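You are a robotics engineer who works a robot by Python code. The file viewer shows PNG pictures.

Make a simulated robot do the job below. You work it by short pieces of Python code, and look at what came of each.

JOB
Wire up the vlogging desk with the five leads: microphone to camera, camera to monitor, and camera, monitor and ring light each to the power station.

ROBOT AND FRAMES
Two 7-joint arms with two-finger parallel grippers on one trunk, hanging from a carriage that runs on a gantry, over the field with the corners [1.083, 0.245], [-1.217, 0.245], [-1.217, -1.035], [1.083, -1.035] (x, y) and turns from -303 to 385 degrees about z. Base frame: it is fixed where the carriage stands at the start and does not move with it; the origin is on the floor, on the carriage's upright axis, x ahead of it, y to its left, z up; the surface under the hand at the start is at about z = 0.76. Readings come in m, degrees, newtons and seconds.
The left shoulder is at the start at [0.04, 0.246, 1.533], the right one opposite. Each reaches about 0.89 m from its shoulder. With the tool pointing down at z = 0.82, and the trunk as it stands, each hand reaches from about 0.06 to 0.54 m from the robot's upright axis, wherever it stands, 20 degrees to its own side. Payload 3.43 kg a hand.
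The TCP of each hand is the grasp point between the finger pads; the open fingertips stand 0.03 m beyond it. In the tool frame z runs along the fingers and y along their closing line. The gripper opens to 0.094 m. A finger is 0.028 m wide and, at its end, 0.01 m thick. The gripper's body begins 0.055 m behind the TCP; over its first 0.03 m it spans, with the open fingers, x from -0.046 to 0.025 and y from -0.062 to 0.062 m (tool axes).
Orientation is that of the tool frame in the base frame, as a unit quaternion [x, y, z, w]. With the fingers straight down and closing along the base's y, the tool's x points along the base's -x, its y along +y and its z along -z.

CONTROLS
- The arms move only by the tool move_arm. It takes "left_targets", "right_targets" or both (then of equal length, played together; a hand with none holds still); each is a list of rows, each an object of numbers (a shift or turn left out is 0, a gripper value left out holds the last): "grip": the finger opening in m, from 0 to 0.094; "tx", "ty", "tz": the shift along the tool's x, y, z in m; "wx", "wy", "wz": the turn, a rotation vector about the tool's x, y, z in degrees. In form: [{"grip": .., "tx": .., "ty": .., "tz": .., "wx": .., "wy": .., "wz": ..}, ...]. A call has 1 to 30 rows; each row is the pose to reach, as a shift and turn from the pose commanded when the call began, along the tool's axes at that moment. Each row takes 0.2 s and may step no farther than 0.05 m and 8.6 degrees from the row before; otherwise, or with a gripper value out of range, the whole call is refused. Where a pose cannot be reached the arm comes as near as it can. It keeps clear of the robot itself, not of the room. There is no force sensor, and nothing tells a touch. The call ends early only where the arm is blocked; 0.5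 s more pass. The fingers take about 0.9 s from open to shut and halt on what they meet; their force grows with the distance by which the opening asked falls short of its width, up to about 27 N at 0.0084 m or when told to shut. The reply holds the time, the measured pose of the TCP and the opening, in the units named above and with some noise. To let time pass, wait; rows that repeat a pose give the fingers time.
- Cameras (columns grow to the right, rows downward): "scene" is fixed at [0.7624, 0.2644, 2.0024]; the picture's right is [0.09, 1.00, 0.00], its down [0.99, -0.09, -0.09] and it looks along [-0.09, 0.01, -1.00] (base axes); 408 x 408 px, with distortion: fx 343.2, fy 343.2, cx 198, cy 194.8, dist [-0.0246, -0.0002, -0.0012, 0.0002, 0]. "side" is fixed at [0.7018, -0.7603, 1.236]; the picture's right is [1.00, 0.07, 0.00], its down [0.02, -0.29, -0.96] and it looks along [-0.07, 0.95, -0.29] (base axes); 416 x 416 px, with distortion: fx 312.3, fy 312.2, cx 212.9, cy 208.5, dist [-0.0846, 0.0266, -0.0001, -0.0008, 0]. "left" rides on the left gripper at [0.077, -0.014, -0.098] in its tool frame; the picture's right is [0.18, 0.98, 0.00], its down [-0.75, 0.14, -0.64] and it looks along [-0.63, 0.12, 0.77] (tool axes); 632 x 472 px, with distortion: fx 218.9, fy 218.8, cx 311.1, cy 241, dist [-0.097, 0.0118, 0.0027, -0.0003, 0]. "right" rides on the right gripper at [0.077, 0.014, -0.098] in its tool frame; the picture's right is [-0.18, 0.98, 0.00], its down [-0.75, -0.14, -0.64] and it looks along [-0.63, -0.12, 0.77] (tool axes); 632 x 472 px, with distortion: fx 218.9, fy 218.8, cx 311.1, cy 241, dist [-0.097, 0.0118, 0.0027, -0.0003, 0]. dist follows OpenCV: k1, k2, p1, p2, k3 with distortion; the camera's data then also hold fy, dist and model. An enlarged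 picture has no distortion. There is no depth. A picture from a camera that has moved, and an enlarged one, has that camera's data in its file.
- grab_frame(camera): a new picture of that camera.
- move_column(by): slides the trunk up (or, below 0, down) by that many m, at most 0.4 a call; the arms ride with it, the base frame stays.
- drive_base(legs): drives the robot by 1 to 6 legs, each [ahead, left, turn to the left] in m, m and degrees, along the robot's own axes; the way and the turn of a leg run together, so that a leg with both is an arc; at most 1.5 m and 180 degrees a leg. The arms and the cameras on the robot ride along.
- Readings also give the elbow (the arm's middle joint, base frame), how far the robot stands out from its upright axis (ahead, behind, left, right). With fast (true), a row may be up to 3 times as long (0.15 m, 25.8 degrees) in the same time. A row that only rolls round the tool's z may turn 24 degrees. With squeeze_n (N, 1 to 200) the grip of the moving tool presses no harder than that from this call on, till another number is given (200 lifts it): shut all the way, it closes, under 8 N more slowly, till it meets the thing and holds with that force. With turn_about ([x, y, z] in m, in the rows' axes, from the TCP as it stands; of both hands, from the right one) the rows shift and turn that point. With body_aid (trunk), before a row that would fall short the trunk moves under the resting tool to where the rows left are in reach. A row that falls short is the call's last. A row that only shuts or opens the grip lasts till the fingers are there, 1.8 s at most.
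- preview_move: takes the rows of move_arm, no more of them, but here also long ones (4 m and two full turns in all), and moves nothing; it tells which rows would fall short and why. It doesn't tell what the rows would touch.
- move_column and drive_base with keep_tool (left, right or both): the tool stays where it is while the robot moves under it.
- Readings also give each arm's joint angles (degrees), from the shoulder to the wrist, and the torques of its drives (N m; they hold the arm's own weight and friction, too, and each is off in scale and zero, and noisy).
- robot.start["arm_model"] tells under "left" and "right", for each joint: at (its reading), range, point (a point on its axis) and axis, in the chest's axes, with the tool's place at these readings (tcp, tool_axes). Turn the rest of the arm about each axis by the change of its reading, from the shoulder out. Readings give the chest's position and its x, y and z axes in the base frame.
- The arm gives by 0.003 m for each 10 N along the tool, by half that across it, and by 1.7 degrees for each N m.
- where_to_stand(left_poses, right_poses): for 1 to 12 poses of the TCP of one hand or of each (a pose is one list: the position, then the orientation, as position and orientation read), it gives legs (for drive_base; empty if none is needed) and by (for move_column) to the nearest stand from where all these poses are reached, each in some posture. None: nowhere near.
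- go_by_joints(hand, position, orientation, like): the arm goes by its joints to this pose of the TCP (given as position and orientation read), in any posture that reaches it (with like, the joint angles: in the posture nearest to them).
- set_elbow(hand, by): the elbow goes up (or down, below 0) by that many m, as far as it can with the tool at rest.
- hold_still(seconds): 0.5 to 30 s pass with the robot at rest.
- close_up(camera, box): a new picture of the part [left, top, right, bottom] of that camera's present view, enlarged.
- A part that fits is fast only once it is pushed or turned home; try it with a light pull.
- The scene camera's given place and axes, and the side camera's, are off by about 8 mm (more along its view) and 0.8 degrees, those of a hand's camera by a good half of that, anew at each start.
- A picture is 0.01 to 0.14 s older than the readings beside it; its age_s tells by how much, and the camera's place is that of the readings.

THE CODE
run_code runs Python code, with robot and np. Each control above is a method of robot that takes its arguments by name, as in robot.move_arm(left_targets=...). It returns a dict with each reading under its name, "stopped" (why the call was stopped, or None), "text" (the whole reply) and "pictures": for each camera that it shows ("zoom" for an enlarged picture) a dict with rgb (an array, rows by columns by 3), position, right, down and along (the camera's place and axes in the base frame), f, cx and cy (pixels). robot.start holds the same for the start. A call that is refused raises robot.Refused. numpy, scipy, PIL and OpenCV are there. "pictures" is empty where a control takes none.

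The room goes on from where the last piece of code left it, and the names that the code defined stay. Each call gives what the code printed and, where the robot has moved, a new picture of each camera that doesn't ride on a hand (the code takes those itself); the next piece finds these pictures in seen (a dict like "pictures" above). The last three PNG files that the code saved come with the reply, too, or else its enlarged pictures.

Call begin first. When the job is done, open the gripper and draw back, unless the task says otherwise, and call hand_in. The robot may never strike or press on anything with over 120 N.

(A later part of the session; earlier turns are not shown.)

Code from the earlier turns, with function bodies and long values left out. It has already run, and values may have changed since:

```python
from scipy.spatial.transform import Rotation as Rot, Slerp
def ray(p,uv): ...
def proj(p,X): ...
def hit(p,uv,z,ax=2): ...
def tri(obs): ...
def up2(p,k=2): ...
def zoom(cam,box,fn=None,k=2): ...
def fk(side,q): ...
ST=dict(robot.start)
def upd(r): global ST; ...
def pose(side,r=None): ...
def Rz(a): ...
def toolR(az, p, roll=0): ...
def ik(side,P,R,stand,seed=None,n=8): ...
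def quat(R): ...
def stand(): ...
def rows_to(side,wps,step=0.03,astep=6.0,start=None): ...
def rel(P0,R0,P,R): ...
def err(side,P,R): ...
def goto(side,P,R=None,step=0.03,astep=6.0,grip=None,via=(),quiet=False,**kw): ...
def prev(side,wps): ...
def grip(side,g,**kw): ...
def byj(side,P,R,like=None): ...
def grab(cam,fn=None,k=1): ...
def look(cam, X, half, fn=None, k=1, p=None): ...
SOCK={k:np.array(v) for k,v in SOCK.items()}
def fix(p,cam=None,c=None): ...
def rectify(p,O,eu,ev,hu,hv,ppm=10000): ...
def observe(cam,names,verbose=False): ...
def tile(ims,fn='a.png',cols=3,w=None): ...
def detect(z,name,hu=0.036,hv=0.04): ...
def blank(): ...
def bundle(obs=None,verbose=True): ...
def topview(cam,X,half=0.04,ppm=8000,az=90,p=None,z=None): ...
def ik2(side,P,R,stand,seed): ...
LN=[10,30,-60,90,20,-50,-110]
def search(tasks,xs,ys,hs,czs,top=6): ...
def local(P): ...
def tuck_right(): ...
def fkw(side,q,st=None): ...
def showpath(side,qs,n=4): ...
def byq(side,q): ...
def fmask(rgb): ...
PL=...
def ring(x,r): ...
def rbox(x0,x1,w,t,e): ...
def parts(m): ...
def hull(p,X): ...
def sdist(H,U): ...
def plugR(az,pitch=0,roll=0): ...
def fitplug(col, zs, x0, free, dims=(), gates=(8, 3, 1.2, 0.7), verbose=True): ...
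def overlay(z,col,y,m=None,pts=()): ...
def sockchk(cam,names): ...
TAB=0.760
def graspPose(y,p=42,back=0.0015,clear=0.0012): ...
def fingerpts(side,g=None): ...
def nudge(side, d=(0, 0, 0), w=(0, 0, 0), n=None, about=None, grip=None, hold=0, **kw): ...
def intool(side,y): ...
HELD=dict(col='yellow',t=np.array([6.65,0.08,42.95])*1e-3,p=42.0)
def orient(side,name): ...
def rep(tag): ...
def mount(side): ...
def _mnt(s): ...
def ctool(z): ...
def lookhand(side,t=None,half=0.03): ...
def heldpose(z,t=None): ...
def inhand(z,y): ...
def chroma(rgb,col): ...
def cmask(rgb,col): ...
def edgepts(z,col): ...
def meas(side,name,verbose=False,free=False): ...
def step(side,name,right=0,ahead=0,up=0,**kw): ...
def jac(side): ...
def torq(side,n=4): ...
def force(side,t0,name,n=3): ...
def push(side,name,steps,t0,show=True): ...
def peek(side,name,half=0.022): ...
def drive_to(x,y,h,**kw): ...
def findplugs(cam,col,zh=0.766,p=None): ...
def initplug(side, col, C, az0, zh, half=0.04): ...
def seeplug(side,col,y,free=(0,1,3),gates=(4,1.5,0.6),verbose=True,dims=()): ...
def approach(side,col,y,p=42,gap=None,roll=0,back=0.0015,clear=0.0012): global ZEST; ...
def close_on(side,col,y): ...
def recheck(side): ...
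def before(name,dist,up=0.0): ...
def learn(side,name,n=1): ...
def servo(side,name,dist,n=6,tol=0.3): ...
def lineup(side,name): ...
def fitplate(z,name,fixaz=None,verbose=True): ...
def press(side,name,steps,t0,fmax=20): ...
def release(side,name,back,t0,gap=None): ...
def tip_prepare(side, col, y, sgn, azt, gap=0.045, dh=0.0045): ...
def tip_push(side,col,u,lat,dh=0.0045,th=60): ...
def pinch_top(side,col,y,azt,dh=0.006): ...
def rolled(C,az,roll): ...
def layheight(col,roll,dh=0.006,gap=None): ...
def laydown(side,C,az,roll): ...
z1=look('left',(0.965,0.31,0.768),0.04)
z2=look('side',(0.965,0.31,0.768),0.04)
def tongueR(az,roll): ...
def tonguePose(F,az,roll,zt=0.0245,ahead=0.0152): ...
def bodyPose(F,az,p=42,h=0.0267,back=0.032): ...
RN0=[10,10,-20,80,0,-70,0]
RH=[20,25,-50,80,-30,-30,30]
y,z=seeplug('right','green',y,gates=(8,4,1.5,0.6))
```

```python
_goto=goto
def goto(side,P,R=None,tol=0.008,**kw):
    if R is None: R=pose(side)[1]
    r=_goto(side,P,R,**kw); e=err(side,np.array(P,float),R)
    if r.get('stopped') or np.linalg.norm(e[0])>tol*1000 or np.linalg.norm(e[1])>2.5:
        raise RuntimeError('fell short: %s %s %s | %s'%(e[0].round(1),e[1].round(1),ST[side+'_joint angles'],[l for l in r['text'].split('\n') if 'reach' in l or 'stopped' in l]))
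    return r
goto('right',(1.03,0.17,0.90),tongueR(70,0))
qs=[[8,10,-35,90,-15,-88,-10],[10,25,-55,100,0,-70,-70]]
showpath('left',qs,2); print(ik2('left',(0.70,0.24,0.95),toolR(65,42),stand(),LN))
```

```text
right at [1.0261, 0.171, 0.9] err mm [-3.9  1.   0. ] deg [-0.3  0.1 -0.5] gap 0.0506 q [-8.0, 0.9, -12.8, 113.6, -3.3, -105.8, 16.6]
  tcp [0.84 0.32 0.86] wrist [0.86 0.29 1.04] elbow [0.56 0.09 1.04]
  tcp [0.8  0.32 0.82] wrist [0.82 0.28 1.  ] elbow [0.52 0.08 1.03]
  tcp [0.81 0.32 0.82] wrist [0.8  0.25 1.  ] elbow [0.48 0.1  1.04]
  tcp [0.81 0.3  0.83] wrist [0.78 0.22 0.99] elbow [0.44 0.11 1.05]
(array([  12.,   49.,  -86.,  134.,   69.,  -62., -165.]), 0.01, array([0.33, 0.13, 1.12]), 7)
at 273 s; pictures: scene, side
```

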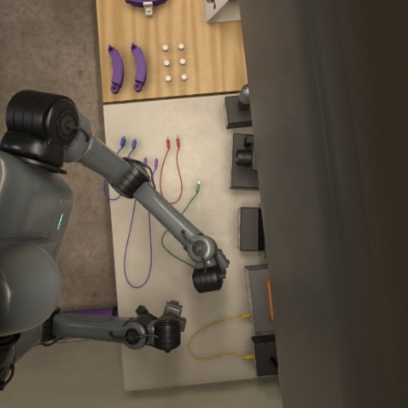

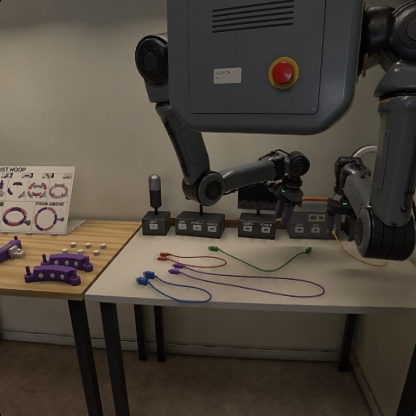

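```python
P=(0.83,0.29,0.91); wps=[(P,toolR(45,25)@Rz(a)) for a in (-160,-100,-40)]+[((0.78,0.27,0.94),toolR(65,42))]
prev('left',wps)
goto('left',*wps[-1],via=wps[:-1],astep=8); print(ST['left_elbow'])
```

```text
preview: every row is in reach
left at [0.7787, 0.2695, 0.9415] err mm [-1.3 -0.5  1.5] deg [-0.1  0.  -0. ] gap 0.0327 q [59.3, 41.7, -109.2, 125.7, -16.7, -77.5, -63.1]
[0.4187, 0.2894, 1.2179]
at 278 s; pictures: scene, side
```

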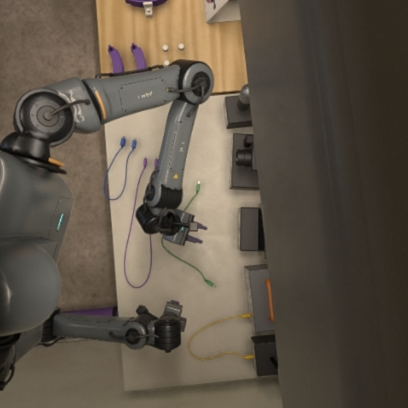

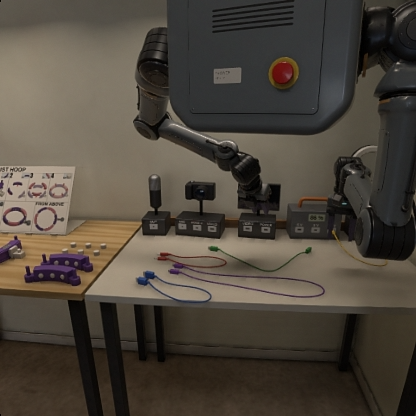

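```python
def tongue_approach(col,y,side='right',clear=0.002,ahead=0.0150,gap=None):
    global TZ
    m=PL[col]; zt=0.03+clear-(y[2]-TAB); gap=gap or m['t']+0.012
    tp=lambda y:tonguePose(y[:3],y[3],0,zt,ahead)
    goto(side,tp(y)[0]+[0,0,0.04],tp(y)[1],grip=gap+0.015,astep=8,quiet=True)
    y,z=seeplug(side,col,y); zs=[]; zc=0
    for h in (0.018,0.007,0.002,0.0):
        P,Rc=ctool(z); zs+=[P[2]-zc,pose(side)[0][2]-zc]; T,R=tp(y); T=T+[0,0,h]; d=T-P; d[2]=T[2]-(np.mean(zs)+zc)
        if h<0.005: d[:2]*=0.6
        w=np.degrees(Rot.from_matrix(R@Rc.T).as_rotvec())*(h>0.01)
        nudge(side,d,w,grip=gap); zc+=d[2]; y,z=seeplug(side,col,y,gates=(3,1.2,0.5),verbose=False)
    P,Rc=ctool(z); print('off target (ahead,left,up) mm',(Rz(y[3]).T@(tp(y)[0]-P)*1000).round(1),ST[side+'_joint angles']); TZ=dict(zt=zt,ahead=ahead,col=col)
    g=ST[side+'_finger_gap']; tile([overlay(z,col,y,pts=[P+Rc@[0.014,s*g/2,0.03] for s in(-1,1)])])
    return y,z
y,z=tongue_approach('green',y)
```

```text
green fit [0.9749 0.3132 0.7685] [51.9  0.  90. ] {} rms 0.295 [375]
off target (ahead,left,up) mm [0.1 0.4 0.4] [17.1, -7.3, -20.0, 65.1, 5.2, -83.3, 34.4]
at 282 s; pictures: scene, side, a.png
```

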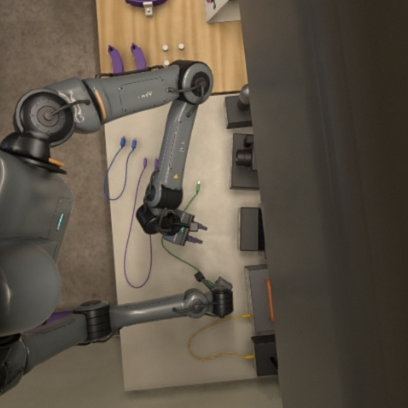

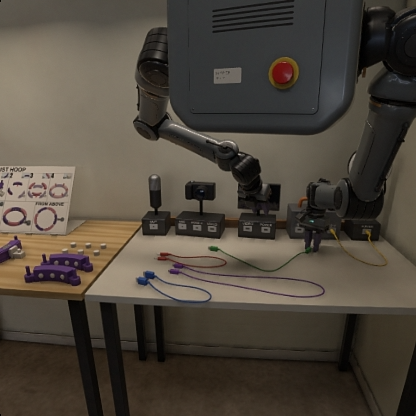

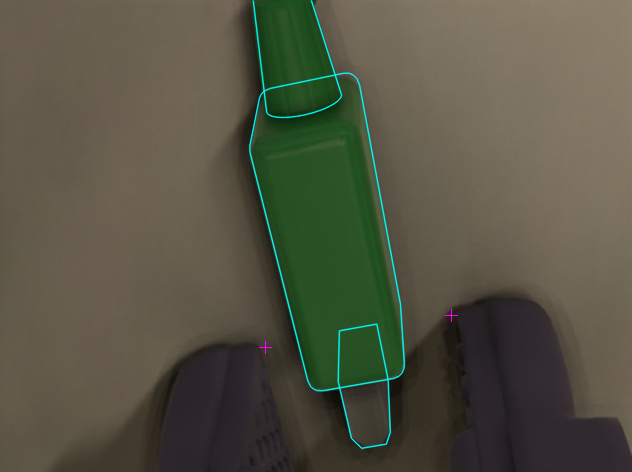

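```python
print('gap',grip('right',0.0))
i1=look('right',y[:3]-Rz(y[3])[:,0]*0.008,0.032)['rgb']
nudge('right',(0,0,0.04)); y[2]+=0.04
y2,z=seeplug('right','green',y,free=(0,1,2,3)); print(ST['right_finger_gap'])
tile([i1,overlay(z,'green',y2),look('side',y[:3],0.04)['rgb']],w=420)
```

```text
gap 0.0034
green fit [0.977  0.3158 0.8002] [52.  0. 90.] {} rms 0.398 [340]
0.0034
at 285 s; pictures: scene, side, a.png
```

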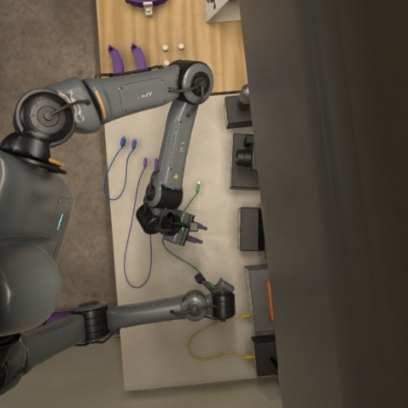

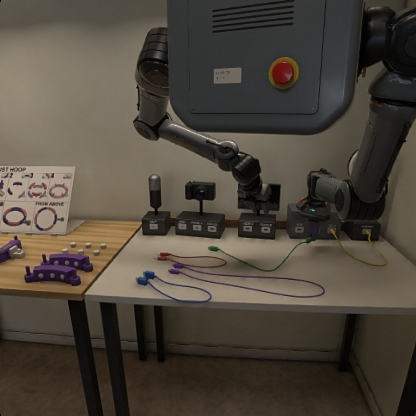

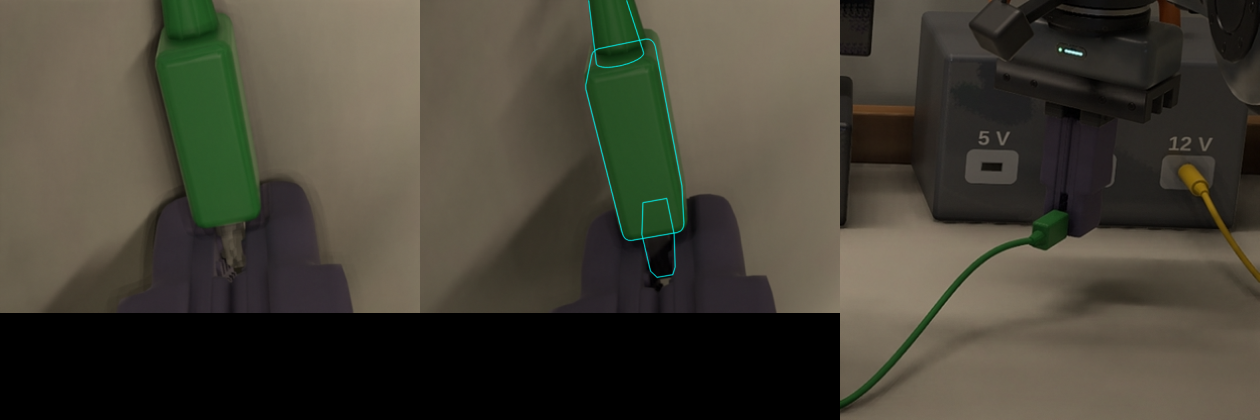

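```python
def tP(F,az,roll): return tonguePose(F,az,roll,TZ['zt'],TZ['ahead'])
F=np.array([0.89,0.27,0.865]); azH=60
wps=[tP((0.94,0.29,0.865),56,0),tP((0.92,0.28,0.865),58,45),tP(F,azH,90)]
prev('right',wps)
goto('right',*wps[-1],via=wps[:-1],astep=6,step=0.02); print(ST['right_elbow'],ST['right_finger_gap'])
Pb,Rb=bodyPose(F,azH); a=Rz(azH)[:,0]
prev('left',[(Pb+[0,0,0.045]-a*0.015,Rb),(Pb,Rb)])
goto('left',Pb+[0,0,0.045]-a*0.015,Rb,grip=0.04)
yh=np.r_[F,azH,0,0]
yl,zl=seeplug('left','green',yh,free=(0,1,2,3),gates=(8,4,1.5,0.6)); 
yr,zr=seeplug('right','green',yh,free=(0,1,2,3),gates=(8,4,1.5,0.6))
y2,_=fitplug('green',[zl,zr],yl,[0,1,2,3,4,5],gates=(3,1.5,0.6))
tile([overlay(zl,'green',y2),overlay(zr,'green',y2)])
```

```text
preview: every row is in reach
right at [0.9186, 0.2705, 0.8654] err mm [ 0.7 -0.7  0.4] deg [-0.1 -0.  -0.1] gap 0.0034 q [22.3, 29.5, -61.9, 68.1, -23.2, 45.8, 107.7]
[1.1725, -0.0922, 1.0832] 0.0034
preview: every row is in reach
left at [0.866, 0.2303, 0.9354] err mm [-0.5  1.  -1.3] deg [ 0.  -0.  -0.1] gap 0.0405 q [50.5, 28.0, -100.1, 118.0, -21.1, -81.7, -67.4]
green fit [0.8918 0.2701 0.8582] [60.1  0.   0. ] {} rms 0.107 [307]
green fit [0.8909 0.267  0.8662] [57.7  0.   0. ] {} rms 0.134 [359]
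green fit [0.8918 0.27   0.8577] [59.9 -2.9  0. ] {} rms 0.143 [307, 30]
at 293 s; pictures: scene, side, a.png
```

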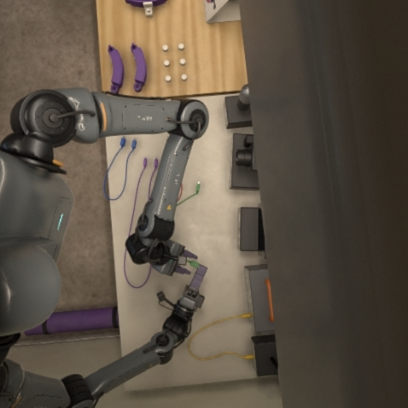

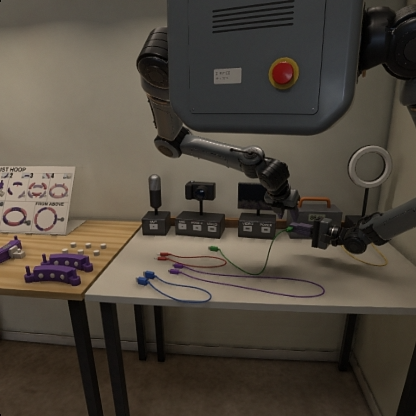

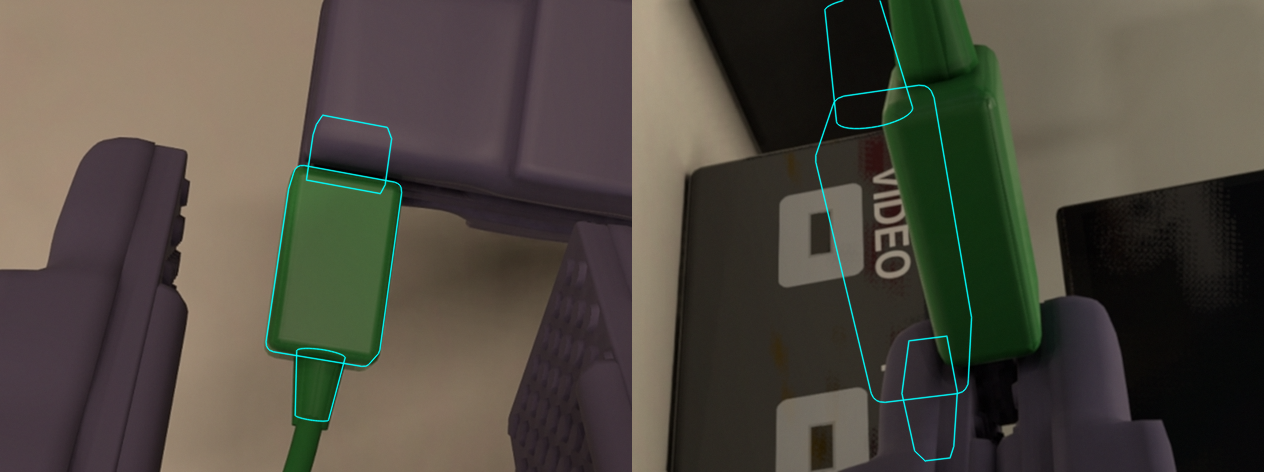

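```python
y0=np.r_[0.890,0.269,0.866,60,0,0]
y2,m=fitplug('green',[zl,zr],y0,[0,1,2,3,4,5],dims=('L','w','t','e','rb','rb2','Lb'),gates=(5,3,1.5,0.6))
_,m1=fitplug('green',[zl],y2,[0,1,3],dims=('L','w','rb','rb2','Lb'),gates=(3,1.5,0.6))
tile([overlay(zl,'green',y2,m),overlay(zr,'green',y2,m)])
```

```text
green fit [0.8897 0.268  0.8661] [59.8 -0.1 -2.8] {'L': np.float64(25.59), 'w': np.float64(16.48), 't': np.float64(11.38), 'e': np.float64(0.11), 'rb': np.float64(4.44), 'rb2': np.float64(1.39), 'Lb': np.float64(17.11)} rms 0.13 [346, 371]
green fit [0.89   0.2683 0.8661] [59.8 -0.1 -2.8] {'L': np.float64(26.33), 'w': np.float64(16.64), 'rb': np.float64(4.01), 'rb2': np.float64(1.82), 'Lb': np.float64(15.6)} rms 0.087 [344]
at 293 s; pictures: a.png
```

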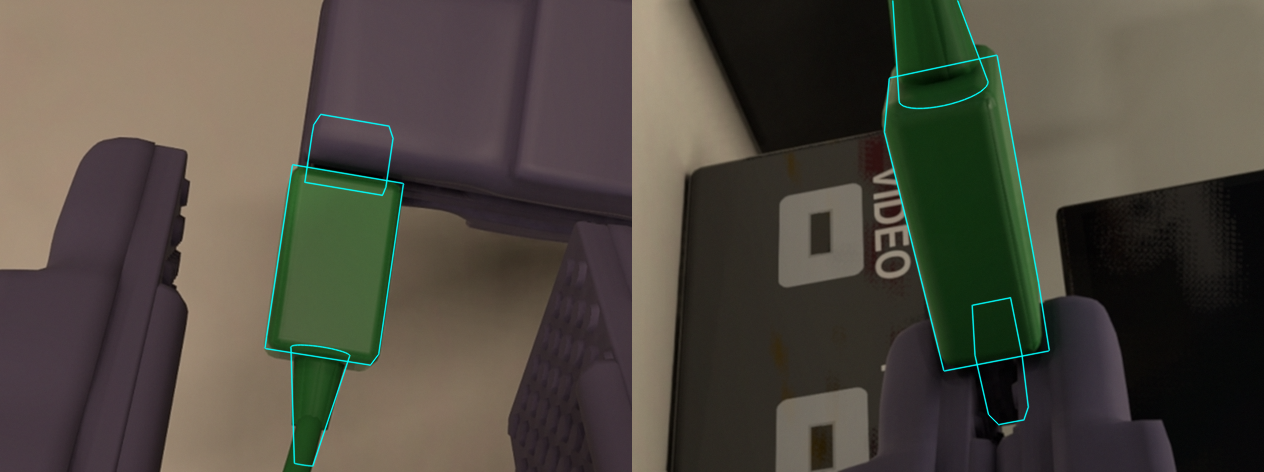

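```python
PL['green'].update(L=0.0267,w=0.0167,t=0.0108,e=0.0012,rb=0.004,rb2=0.0028)
def rightz():
    p=grab('right'); p['cam']='right'; out=[]
    for P,R in (ctool(p),pose('right')): out.append((P+R@[TZ['ahead'],0,TZ['zt']])[2])
    return out
def take_over(col,y,h=0.021,back=0.0322,p=42):
    global ZEST
    gap=PL[col]['w']+0.013; y=y.copy(); y[4:]=0; HELD.update(col=col,p=p)
    y,z=seeplug('left',col,y); zs=[]; zc=0
    for up,bk in ((0.022,0.010),(0.008,0.006),(0.002,0.002),(0,0)):
        P,Rc=ctool(z); zs+=[P[2]-zc,pose('left')[0][2]-zc]; T,R=bodyPose(y[:3],y[3],p,h+up,back+bk); d=T-P; d[2]=T[2]-(np.mean(zs)+zc)
        w=np.degrees(Rot.from_matrix(R@Rc.T).as_rotvec())*(up>0.01)
        nudge('left',d,w,grip=gap); zc+=d[2]
        if ST['stopped'] or 'reach' in ST['text']: print(ST['text']); break
        y,z=seeplug('left',col,y,gates=(3,1.2,0.5),verbose=False)
    zs+=[ctool(z)[0][2]-zc,pose('left')[0][2]-zc]; ZEST=np.mean(zs)+zc
    print('from tool (ahead,left,up)',inhand(z,y)[1],'tcp z',round(ZEST,4),'sd',round(np.std(zs),4),'az diff',round(y[3]-heldpose(z)[3],1))
    zr=look('right',y[:3]-Rz(y[3])[:,0]*0.01,0.035)
    tile([overlay(z,col,y),zr['rgb']]); return y,z,zr
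zz=rightz(); print(zz); y=y2.copy(); y[2]=np.mean(zz+[0.866])
y,z,zr=take_over('green',y)
```

```text
[np.float64(0.8660287905846801), np.float64(0.8649637019091307)]
green fit [0.8902 0.2684 0.8657] [59.6  0.   0. ] {} rms 0.185 [311]
from tool (ahead,left,up) [ 31.39  -0.2  -20.88] tcp z 0.8866 sd 0.0004 az diff -0.6
at 296 s; pictures: scene, side, a.png
```

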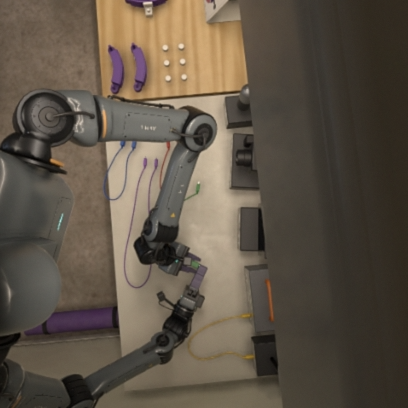

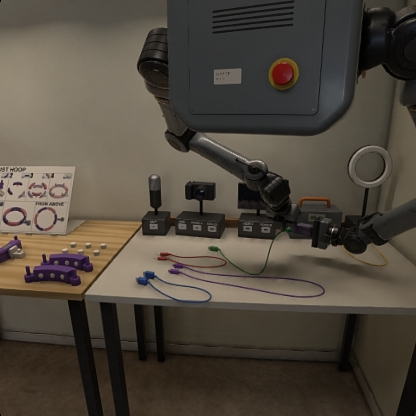

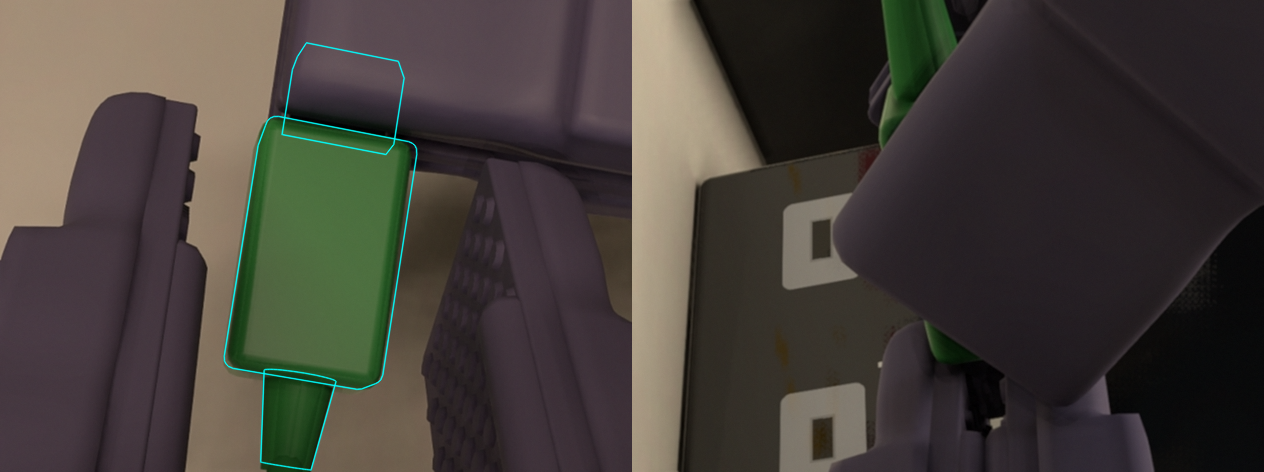

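```python
def finish_handover(col,y,z):
    v=inhand(z,y)[1]; a=Rz(y[3])
    if v[0]<32.0 or abs(v[1])>0.4: nudge('left',a@np.array([min(v[0]-32.2,0),v[1]*0.6,0])*1e-3,hold=2)
    print('left gap',grip('left',0.0)); print('right gap',grip('right',0.02))
    P,R=pose('right'); nudge('right',-R[:,2]*0.03+a[:,0]*0.006); nudge('right',-R[:,2]*0.05,n=3)
    z=lookhand('left',np.array([0.006,0,0.032])); P,R=ctool(z)
    HELD['t']=np.zeros(3); y0=heldpose(z); y0[:2]=y[:2]; y0[2]=P[2]-(ZEST-y[2])
    y2,_=fitplug(col,[z],y0,[0,1],gates=(3,1.2,0.5)); HELD['t'],v=inhand(z,y2); print('held',v,ST['left_finger_gap'])
    zr=look('right',y2[:3]-a[:,0]*0.005,0.03)
    tile([overlay(z,col,y2),overlay(zr,col,y2)]); return y2,z,zr
y2,z,zr=finish_handover('green',y,z)
```

```text
left gap 0.0159
right gap 0.0204
green fit [0.8898 0.2707 0.8636] [59.9  0.1  0. ] {} rms 0.131 [166]
held [ 32.15   0.24 -21.05] 0.0159
at 301 s; pictures: scene, side, a.png
```

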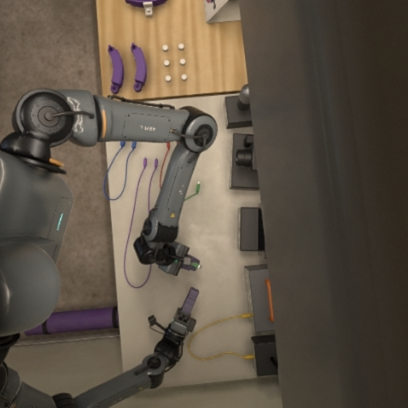

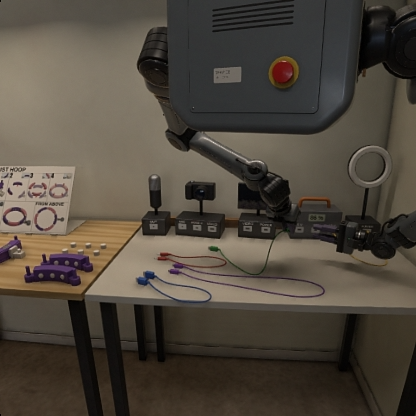

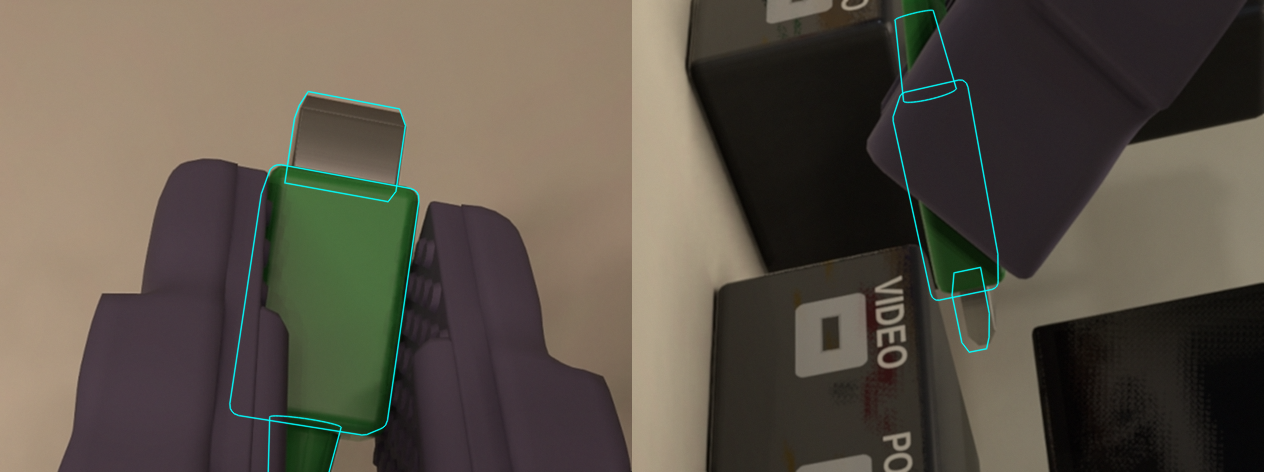

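```python
goto('right',(1.03,0.13,0.89),tongueR(65,35),astep=8,grip=0.04)
goto('left',(0.945,0.31,0.86),toolR(90,42),step=0.02,astep=5)
lineup('left','p5')
```

```text
STOPPED: stopped in row 5 (right hand): the arm was blocked; the commanded pose is now the measured one
time: 301.9
left_position: [0.8742, 0.2409, 0.8862]
left_orientation: [0.809, 0.466, 0.311, -0.179]
left_finger_gap: 0.0159
left_joint angles: [57.2, 22.8, -113.0, 108.7, -13.1, -75.1, -63.2]
left_joint torques: [15.85, -1.59, 7.35, 5.05, 0.77, -0.23, 0.06]
left_elbow: [0.5235, 0.2863, 1.1806]
right_position: [1.0063, 0.1873, 0.8769]
right_orientation: [-0.441, 0.724, 0.455, -0.271]
right_finger_gap: 0.0402
right_joint angles: [21.3, 53.5, -62.2, 94.8, -29.4, 22.2, 113.3]
right_joint torques: [16.1, 10.78, 7.37, 5.77, 0.48, 0.88, -0.02]
right_elbow: [1.2655, -0.1649, 1.1637]
right joints allow
right at [1.0063, 0.1873, 0.8769] err mm [-23.7  57.3 -13.1] deg [13.3 25.8 -2.4] gap 0.0402 q [21.3, 53.5, -62.2, 94.8, -29.4, 22.2, 113.3]
Traceback (most recent call last):
  File "code69", line 2, in <module>
    goto('right',(1.03,0.13,0.89),tongueR(65,35),astep=8,grip=0.04)
    ~~~~^^^^^^^^^^^^^^^^^^^^^^^^^^^^^^^^^^^^^^^^^^^^^^^^^^^^^^^^^^^
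  File "code61", line 7, in goto
    raise RuntimeError('fell short: %s %s %s | %s'%(e[0].round(1),e[1].round(1),ST[side+'_joint angles'],[l for l in r['text'].split('\n') if 'reach' in l or 'stopped' in l]))
RuntimeError: fell short: [-23.7  57.3 -13.1] [13.3 25.8 -2.4] [21.3, 53.5, -62.2, 94.8, -29.4, 22.2, 113.3] | ['stopped in row 5 (right hand): the arm was blocked; the commanded pose is now the measured one']
at 302 s; pictures: scene, side
```

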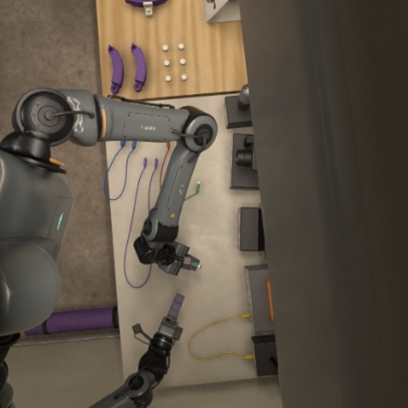

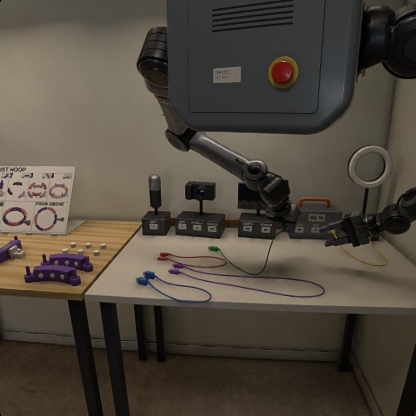

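```python
print(ST['text'][600:])
r=upd(robot.set_elbow(hand='right',by=-0.12)); print(ST['right_elbow'],ST['right_joint angles'],ST['right_joint torques'],ST['stands out'])
P0,R0=pose('right'); r=robot.preview_move(right_targets=[rel(P0,R0,P0+[0,-0.02,0],R0)]); print(r.keys(),r['text'])
```

```text
a turn about the tool's z of: [80.0, -320.0]
trunk travel left (down, up): [-0.598, 0.183]
robot x, y, heading: [0.7518, -0.1214, 70.2]
stands out: [0.416, 0.094, 0.424, 0.582]
chest position: [0.7475, -0.1205, 1.3651]
chest axes: [[0.3399, 0.9405, -0.0002], [-0.9405, 0.3399, 0.0008], [0.0008, -0.0001, 1.0]]
stopped in row 5 (right hand): the arm was blocked; the commanded pose is now the measured one
[1.1069, -0.1796, 1.0431] [-1.3, 19.2, 1.0, 84.9, -82.5, -6.2, 85.7] [12.65, 5.62, 2.97, 8.05, -0.01, 1.01, 0.1] [0.416, 0.094, 0.423, 0.436]
dict_keys(['stopped', 'text', 'every row is in reach', 'pictures']) every row is in reach
at 304 s; pictures: scene, side
```

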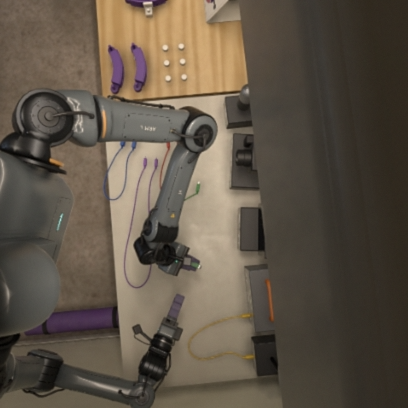

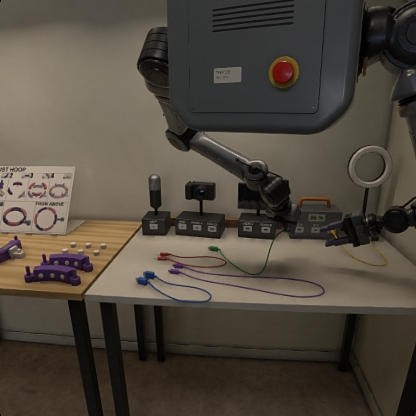

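```python
XLIM,YLIM=1.18,0.39
def elbow_ok(side): e=ST[side+'_elbow']; return e[0]<XLIM and e[1]<YLIM
def goto(side,P,R=None,step=0.03,astep=6.0,grip=None,via=(),quiet=False,tol=0.008,**kw):
    if R is None: R=pose(side)[1]
    P=np.array(P,float); ps=rows_to(side,list(via)+[(P,R)],step,astep); cur=pose(side); first=True
    while ps:
        e=ST[side+'_elbow']; room=min(XLIM+0.04-e[0],YLIM+0.04-e[1]); n=int(np.clip(room/0.022,1,12))
        ch,ps=ps[:n],ps[n:]; rows=[rel(*cur,*c) for c in ch]; cur=ch[-1]
        if grip is not None:
            for w in rows: w['grip']=float(grip)
        r=upd(robot.move_arm(**{side+'_targets':rows},**kw)); e=err(side,*cur)
        if r.get('stopped') or np.linalg.norm(e[0])>tol*1000 or np.linalg.norm(e[1])>2.5:
            raise RuntimeError('fell short: %s %s %s %s| %s'%(e[0].round(1),e[1].round(1),ST[side+'_joint angles'],ST[side+'_elbow'],[l for l in r['text'].split('\n') if 'reach' in l or 'stopped' in l]))
        if not elbow_ok(side):
            upd(robot.set_elbow(hand=side,by=-0.05)); print('elbow lowered',ST[side+'_elbow'])
            if not elbow_ok(side): raise RuntimeError('elbow near wall %s'%ST[side+'_elbow'])
    e=err(side,P,R)
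    if not quiet: print(side,'at',ST[side+'_position'],'err',e[0].round(1),'gap',ST[side+'_finger_gap'],'q',[int(v) for v in ST[side+'_joint angles']],'elbow',ST[side+'_elbow'])
    return r
goto('right',(1.02,0.16,0.88),tongueR(50,30),astep=6)
goto('right',(1.03,0.10,0.88),tongueR(50,15),astep=6)
goto('left',(0.945,0.31,0.86),toolR(90,42),step=0.02,astep=5)
lineup('left','p5')
```

```text
right at [1.0214, 0.1601, 0.8788] err [ 1.4  0.1 -1.2] gap 0.0402 q [-2, 32, -16, 110, -71, -36, 121] elbow [1.1659, -0.2107, 1.0739]
elbow lowered [1.1651, -0.2122, 1.0699]
elbow lowered [1.1967, -0.2037, 1.0884]
Traceback (most recent call last):
  File "code71", line 22, in <module>
    goto('right',(1.03,0.10,0.88),tongueR(50,15),astep=6)
    ~~~~^^^^^^^^^^^^^^^^^^^^^^^^^^^^^^^^^^^^^^^^^^^^^^^^^
  File "code71", line 17, in goto
    if not elbow_ok(side): raise RuntimeError('elbow near wall %s'%ST[side+'_elbow'])
                           ^^^^^^^^^^^^^^^^^^^^^^^^^^^^^^^^^^^^^^^^^^^^^^^^^^^^^^^^^^
RuntimeError: elbow near wall [1.1967, -0.2037, 1.0884]
at 309 s; pictures: scene, side
```

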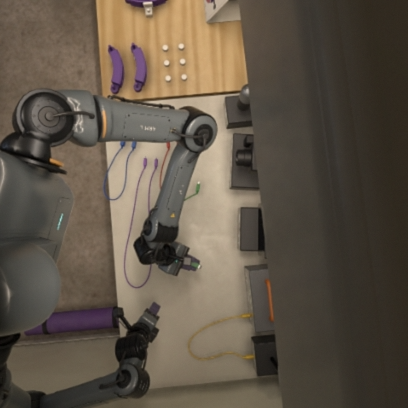

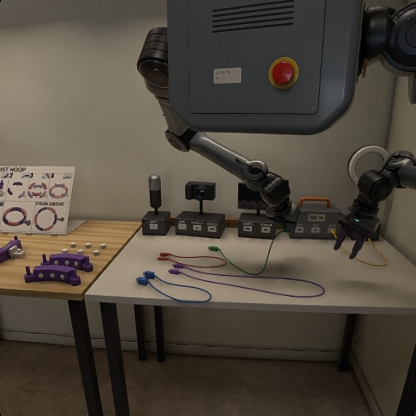

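```python
print(ST['right_position'],ST['right_joint angles'])
goto('left',(0.945,0.31,0.86),toolR(90,42),step=0.02,astep=5)
lineup('left','p5')
```

```text
[1.0284, 0.1, 0.8806] [1.3, 39.0, -25.6, 117.9, -83.8, -45.7, 142.7]
left at [0.9438, 0.3104, 0.8579] err [-1.2  0.4 -2.1] gap 0.0159 q [41, 6, -88, 78, -14, -85, -62] elbow [0.6018, 0.2182, 1.1088]
p5 plate [0.952  0.4297 0.8017] az 90.1 n 87 med 0.006
p5 plate [0.9535 0.4304 0.8015] az 90.1 n 87 med 0.008
held now [ 32.19   0.24 -21.05] gap 0.0159
 rel [ 2.89 33.4   0.33] world [0.9535 0.4294 0.8025] plug [90.  0.  0.]
 rel [ 0.37 19.03  0.17] world [0.9528 0.43   0.8021] plug [90.   0.2  0.1]
 rel [ 0.37 19.03  0.16] world [0.9528 0.43   0.8021] plug [90.   0.2  0.1]
 rel [-0.33 12.04 -0.1 ] world [0.9536 0.4302 0.8021] plug [90.2  0.2 -0. ]
 rel [-0.34 12.23 -0.08] world [0.9535 0.4302 0.802 ] plug [90.2  0.2 -0. ]
 rel [-0.3  12.22 -0.07] world [0.9536 0.4302 0.802 ] plug [90.2  0.2 -0. ]
 rel [ 0.89 12.06  0.07] world [0.9529 0.4299 0.8009] plug [90.1  0.2 -0. ]
 rel [-0.21 12.13  0.24] world [0.9533 0.4293 0.8026] plug [90.1  0.   0.1]
at 319 s; pictures: scene, side, a.png
```

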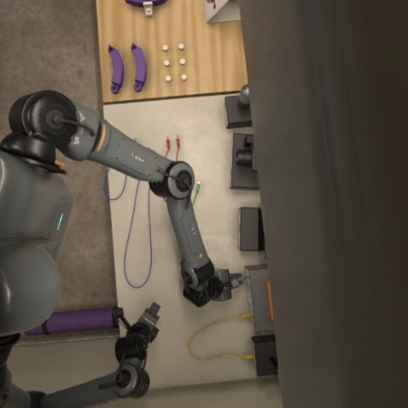

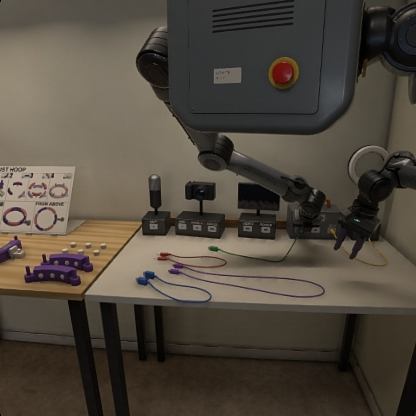

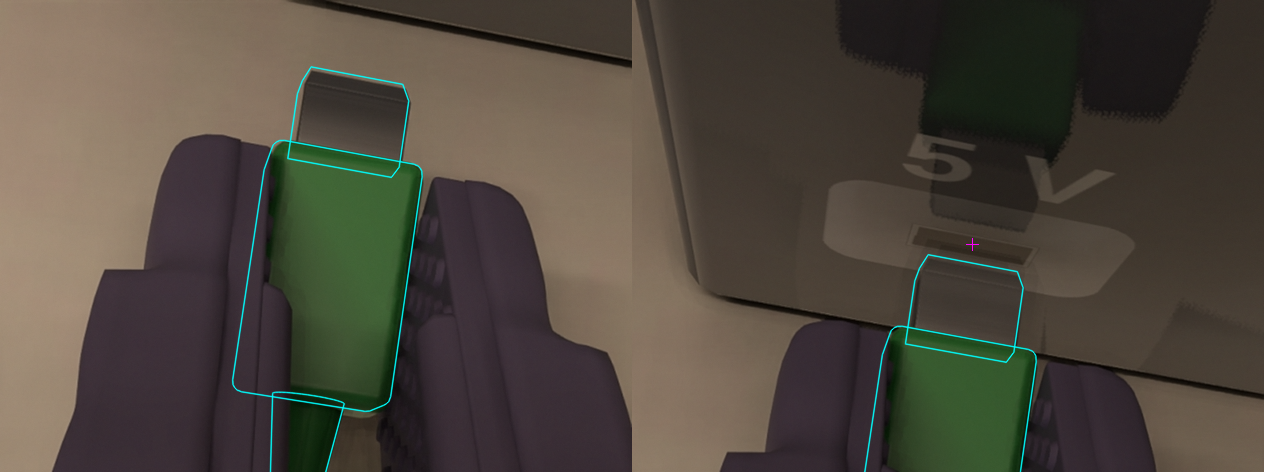

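```python
HELD['t'][1]=0.0
t0=torq('left'); step('left','p5',-0.2,1,0)
d,z,x,y=push('left','p5',[2.5,2,2.5],t0)
```

```text
push 2.5 rel [-0.63  9.06  0.09] socket [0.9535 0.4287 0.8018] F right,ahead,up [-0.1  1.5  3.1]
push 2 rel [-0.62  7.71  0.08] socket [0.954  0.4308 0.801 ] F right,ahead,up [0.3 2.7 3.1]
push 2.5 rel [-0.45  6.71  0.16] socket [0.9541 0.4286 0.8022] F right,ahead,up [2.  6.2 0.9]
at 326 s; pictures: scene, side, a.png
```

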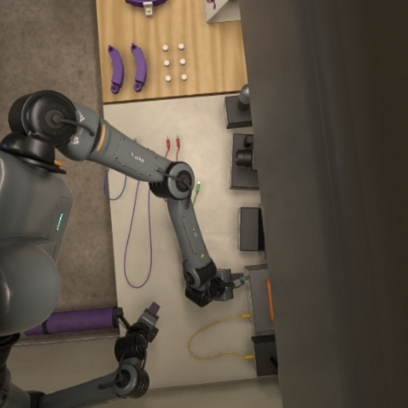

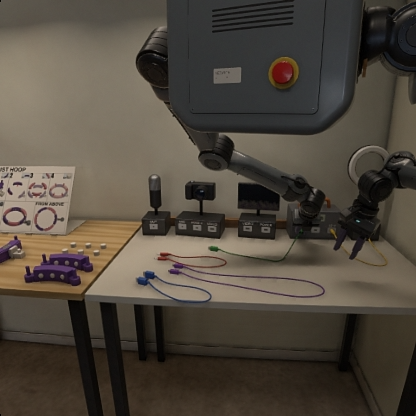

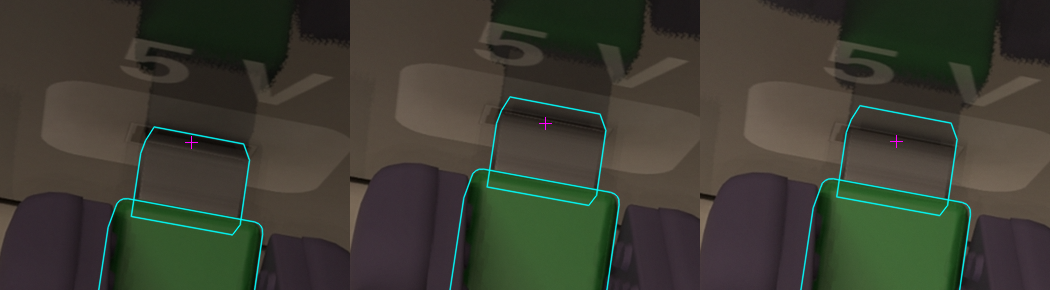

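```python
step('left','p5',-0.4,0,0); press('left','p5',[3,3,3,2],t0,fmax=16)
```

```text
3 F [1.3 8.1 0.6] rel [-0.8  5.5  0.4] [90.1 -0.3  0. ]
3 F [ 2.3 10.7 -0.7] rel [-0.9  3.8  0.2] [90.  -0.6  0.1]
3 F [1.8 8.9 0.3] rel [-0.7  0.2 -0.7] [90.  -0.4  0.1]
2 F [ 2.6 10.9 -0.6] rel [-0.7  0.1 -0.6] [90.  -0.5  0.1]
at 333 s; pictures: scene, side, a.png
```

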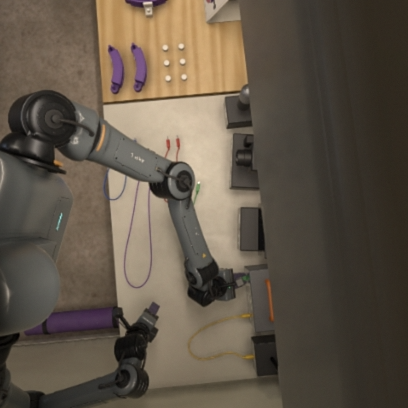

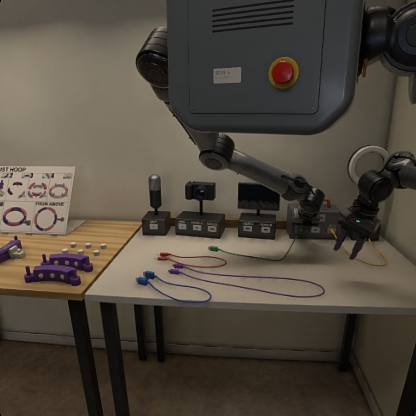

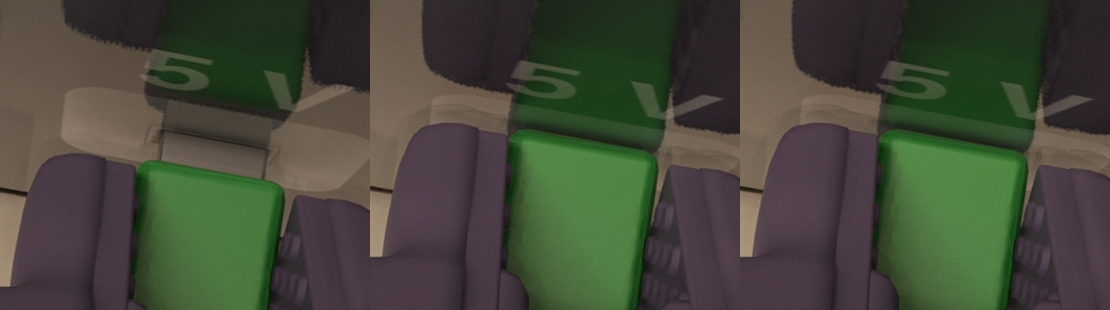

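```python
release('left','p5',6,t0)
goto('left',(0.93,0.29,0.94),toolR(80,42),quiet=True)
drive_to(0.58,-0.13,70)
print(ik2('right',*tonguePose((0.61,0.31,0.7685),165,0),stand(),RN0))
qs=[[0,25,-25,110,-45,-55,90],[0,10,-20,100,-10,-80,30]]; showpath('right',qs,2)
```

```text
eased [1.2 3.6 1.9]
pull [-1.  -1.6  4.2] [-1.1  0.1 -0.9]
gap 0.0309
base [0.5807, -0.1299, 70.1] L [0.7594, 0.2818, 0.9411] [0.3892, 0.2146, 1.1098] R [0.8588, 0.0914, 0.8805] [1.0265, -0.2124, 1.0952]
(array([ 31., -18., -46.,  42., -38., -72., -11.]), 0.0, array([0.77, 0.04, 1.11]), 5)
  tcp [0.83 0.17 0.89] wrist [0.87 0.1  1.06] elbow [ 0.99 -0.2   1.07]
  tcp [0.82 0.23 0.89] wrist [0.85 0.13 1.05] elbow [ 0.96 -0.19  1.05]
  tcp [0.86 0.26 0.88] wrist [0.86 0.17 1.05] elbow [ 0.92 -0.18  1.04]
  tcp [0.88 0.25 0.86] wrist [0.86 0.2  1.04] elbow [ 0.88 -0.16  1.03]
at 344 s; pictures: scene, side, a.png
```

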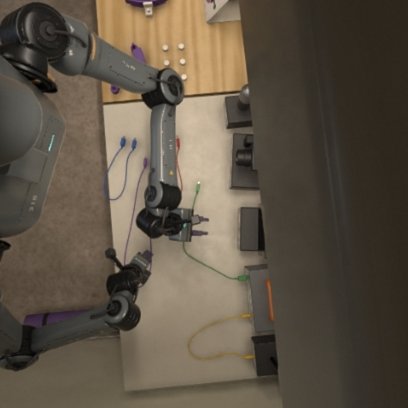

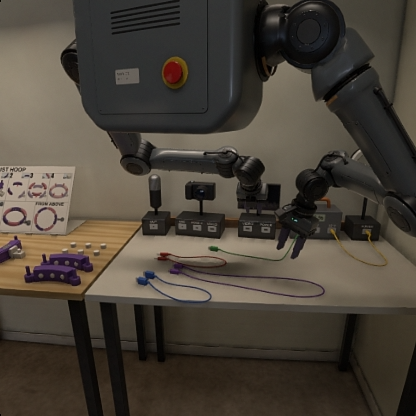

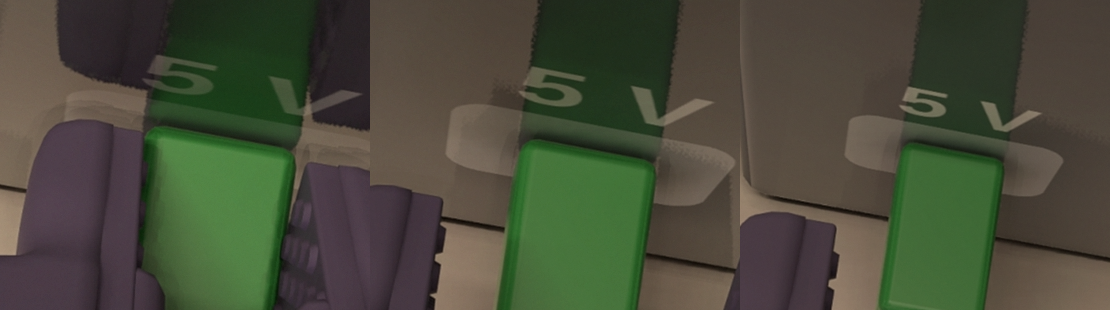

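```python
def park_left():
    x,y,h,cz=stand(); goto('left',(x-0.10,y+0.39,0.95),toolR(85,42),astep=7)
park_left()
for q in qs: byq('right',q)
drive_to(0.42,-0.14,70)
goto('right',(0.66,0.27,0.86),tongueR(110,0),astep=7)
print(findplugs('right','green',0.7685)); grab('right','a.png')
```

```text
left at [0.4798, 0.2597, 0.9505] err [ 1.6 -0.4  0.5] gap 0.0309 q [54, 56, -103, 134, -41, -85, -30] elbow [0.1692, 0.2406, 1.235]
right at [0.8244, 0.2323, 0.8898] q [0.0, 24.4, -24.5, 110.0, -45.8, -55.5, 90.2] elbow [0.9537, -0.1928, 1.0498]
right at [0.8843, 0.2496, 0.8563] q [0.1, 10.3, -20.0, 100.4, -11.6, -80.1, 31.6] elbow [0.8804, -0.1639, 1.0272]
base [0.4184, -0.1409, 69.9] L [0.3191, 0.2494, 0.9491] [0.0089, 0.2267, 1.2366] R [0.7232, 0.2388, 0.8565] [0.721, -0.1771, 1.0293]
right at [0.6591, 0.27, 0.8611] err [-0.9  0.   1.1] gap 0.0402 q [10, -6, -11, 84, -31, -97, 3] elbow [0.6563, -0.0843, 1.0393]
[(array([1.015, 0.456, 0.768]), 9.2), (array([0.485, 1.117, 0.768]), 6.4), (array([0.634, 0.288, 0.768]), 6.4)]
at 354 s; pictures: scene, side, a.png
```

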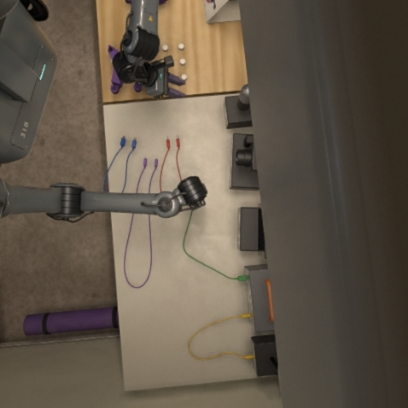

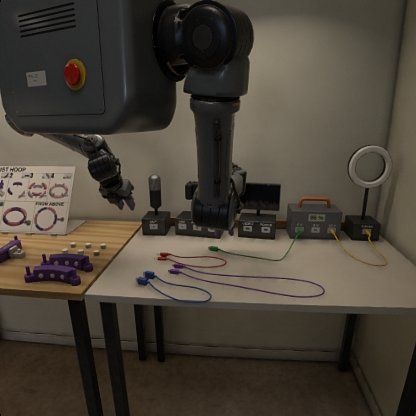

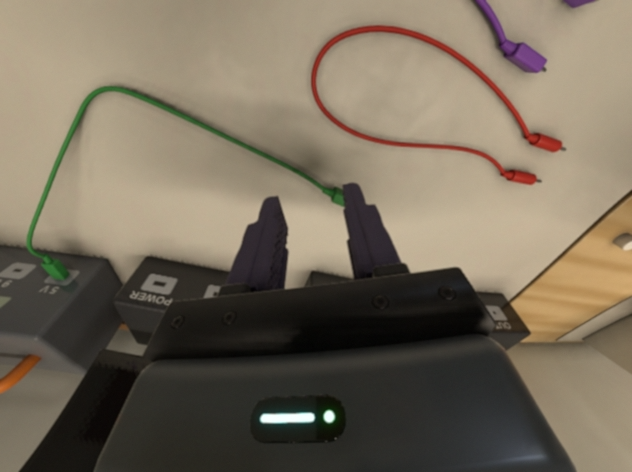

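```python
goto('right',(0.62,0.295,0.85),tongueR(165,0),astep=7,grip=0.06)
y=initplug('right','green',(0.625,0.292),165,0.7684,0.035); y[5]=90; print(y)
y,z=seeplug('right','green',y,gates=(8,4,1.5,0.6))
y,z=tongue_approach('green',y)
```

```text
right at [0.6215, 0.2963, 0.8496] err [ 1.5  1.3 -0.4] gap 0.0604 q [19, -7, -14, 71, -52, -93, -26] elbow [0.6632, -0.0392, 1.058]
[  0.6127   0.2972   0.7684 165.0686   0.      90.    ]
green fit [0.6116 0.2973 0.7684] [164.6   0.   90. ] {} rms 0.153 [303]
green fit [0.612  0.2963 0.7684] [164.9   0.   90. ] {} rms 0.326 [356]
off target (ahead,left,up) mm [-0.7  0.2  0.2] [23.5, -4.1, -27.9, 59.3, -43.1, -79.4, -24.7]
at 360 s; pictures: scene, side, a.png
```

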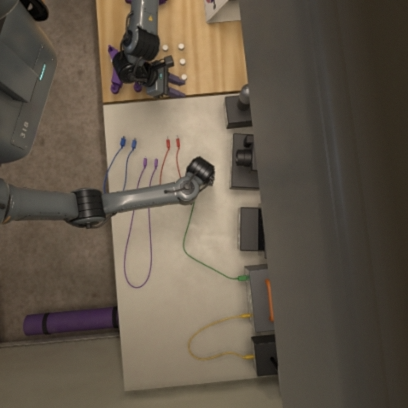

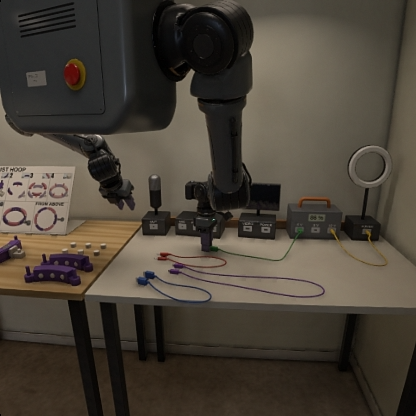

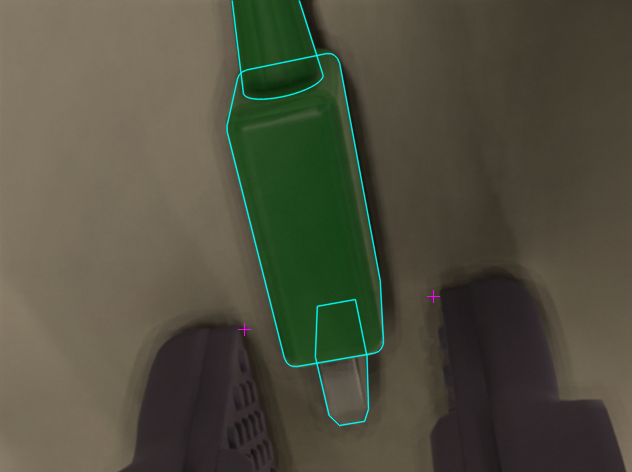

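```python
def tongue_close(y,z):
    P,_=ctool(z); d=Rz(y[3]).T@(tP(y[:3],y[3],0)[0]-P)
    if abs(d[0])>0.0004: nudge('right',Rz(y[3])@[d[0]*0.7,0,0],hold=2)
    g=grip('right',0.0); print('tongue gap',g); m=PL[TZ['col']]
    if not m['tt']-0.002<g<m['tt']+0.001: raise RuntimeError('not on the tongue')
    nudge('right',(0,0,0.05))
def present(F,azH=60,y0=None):
    col=TZ['col']; F=np.array(F,float); a=Rz(azH)[:,0]
    wps=[tP(F+[0.04,0.02,0],azH,0),tP(F+[0.025,0.01,0],azH,45),tP(F,azH,90)]
    goto('right',*wps[-1],via=wps[:-1],astep=6,step=0.02)
    Pb,Rb=bodyPose(F,azH)
    goto('left',Pb+[0,0,0.045]-a*0.015,Rb,grip=0.04,astep=7)
    yh=np.r_[F,azH,0,0]; zz=rightz(); yh[2]=np.mean(zz+[F[2]])
    yl,zl=seeplug('left',col,yh,gates=(8,4,1.5,0.6)); yr,zr=seeplug('right',col,yl,free=(0,1,2,4),gates=(4,1.5,0.6)); print('z',np.round(zz,4),'right gap',ST['right_finger_gap'])
    tile([overlay(zl,col,yl),overlay(zr,col,yr)]); return yl,zl,zr
tongue_close(y,z)
goto('right',*tP((0.65,0.28,0.85),120,0),step=0.02,astep=5)
drive_to(0.59,-0.14,70)
yl,zl,zr=present((0.73,0.26,0.865))
```

```text
tongue gap 0.0031
right at [0.644, 0.2929, 0.8736] err [ 1.5 -0.1  0. ] gap 0.0031 q [14, -8, -12, 80, -33, -98, -2] elbow [0.6493, -0.06, 1.0492]
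base [0.5893, -0.137, 70.1] L [0.4901, 0.2523, 0.9487] [0.1791, 0.2301, 1.2334] R [0.8151, 0.2953, 0.8743] [0.8257, -0.0556, 1.0466]
Traceback (most recent call last):
  File "code78", line 20, in <module>
    yl,zl,zr=present((0.73,0.26,0.865))
             ~~~~~~~^^^^^^^^^^^^^^^^^^^
  File "code78", line 11, in present
    goto('right',*wps[-1],via=wps[:-1],astep=6,step=0.02)
    ~~~~^^^^^^^^^^^^^^^^^^^^^^^^^^^^^^^^^^^^^^^^^^^^^^^^^
  File "code71", line 14, in goto
    raise RuntimeError('fell short: %s %s %s %s| %s'%(e[0].round(1),e[1].round(1),ST[side+'_joint angles'],ST[side+'_elbow'],[l for l in r['text'].split('\n') if 'reach' in l or 'stopped' in l]))
RuntimeError: fell short: [11.5 22.6 15.9] [-33.3 -57.5   0. ] [9.4, -10.1, -18.0, 88.2, -5.6, -97.1, 34.9] [0.8005, -0.0829, 1.0404]| ["right hand out of reach, approached as far as the arm can: row 1 (row 1: the arm would meet the robot's body; short by 0.002 m and 5.0 degrees)"]
at 370 s; pictures: scene, side
```

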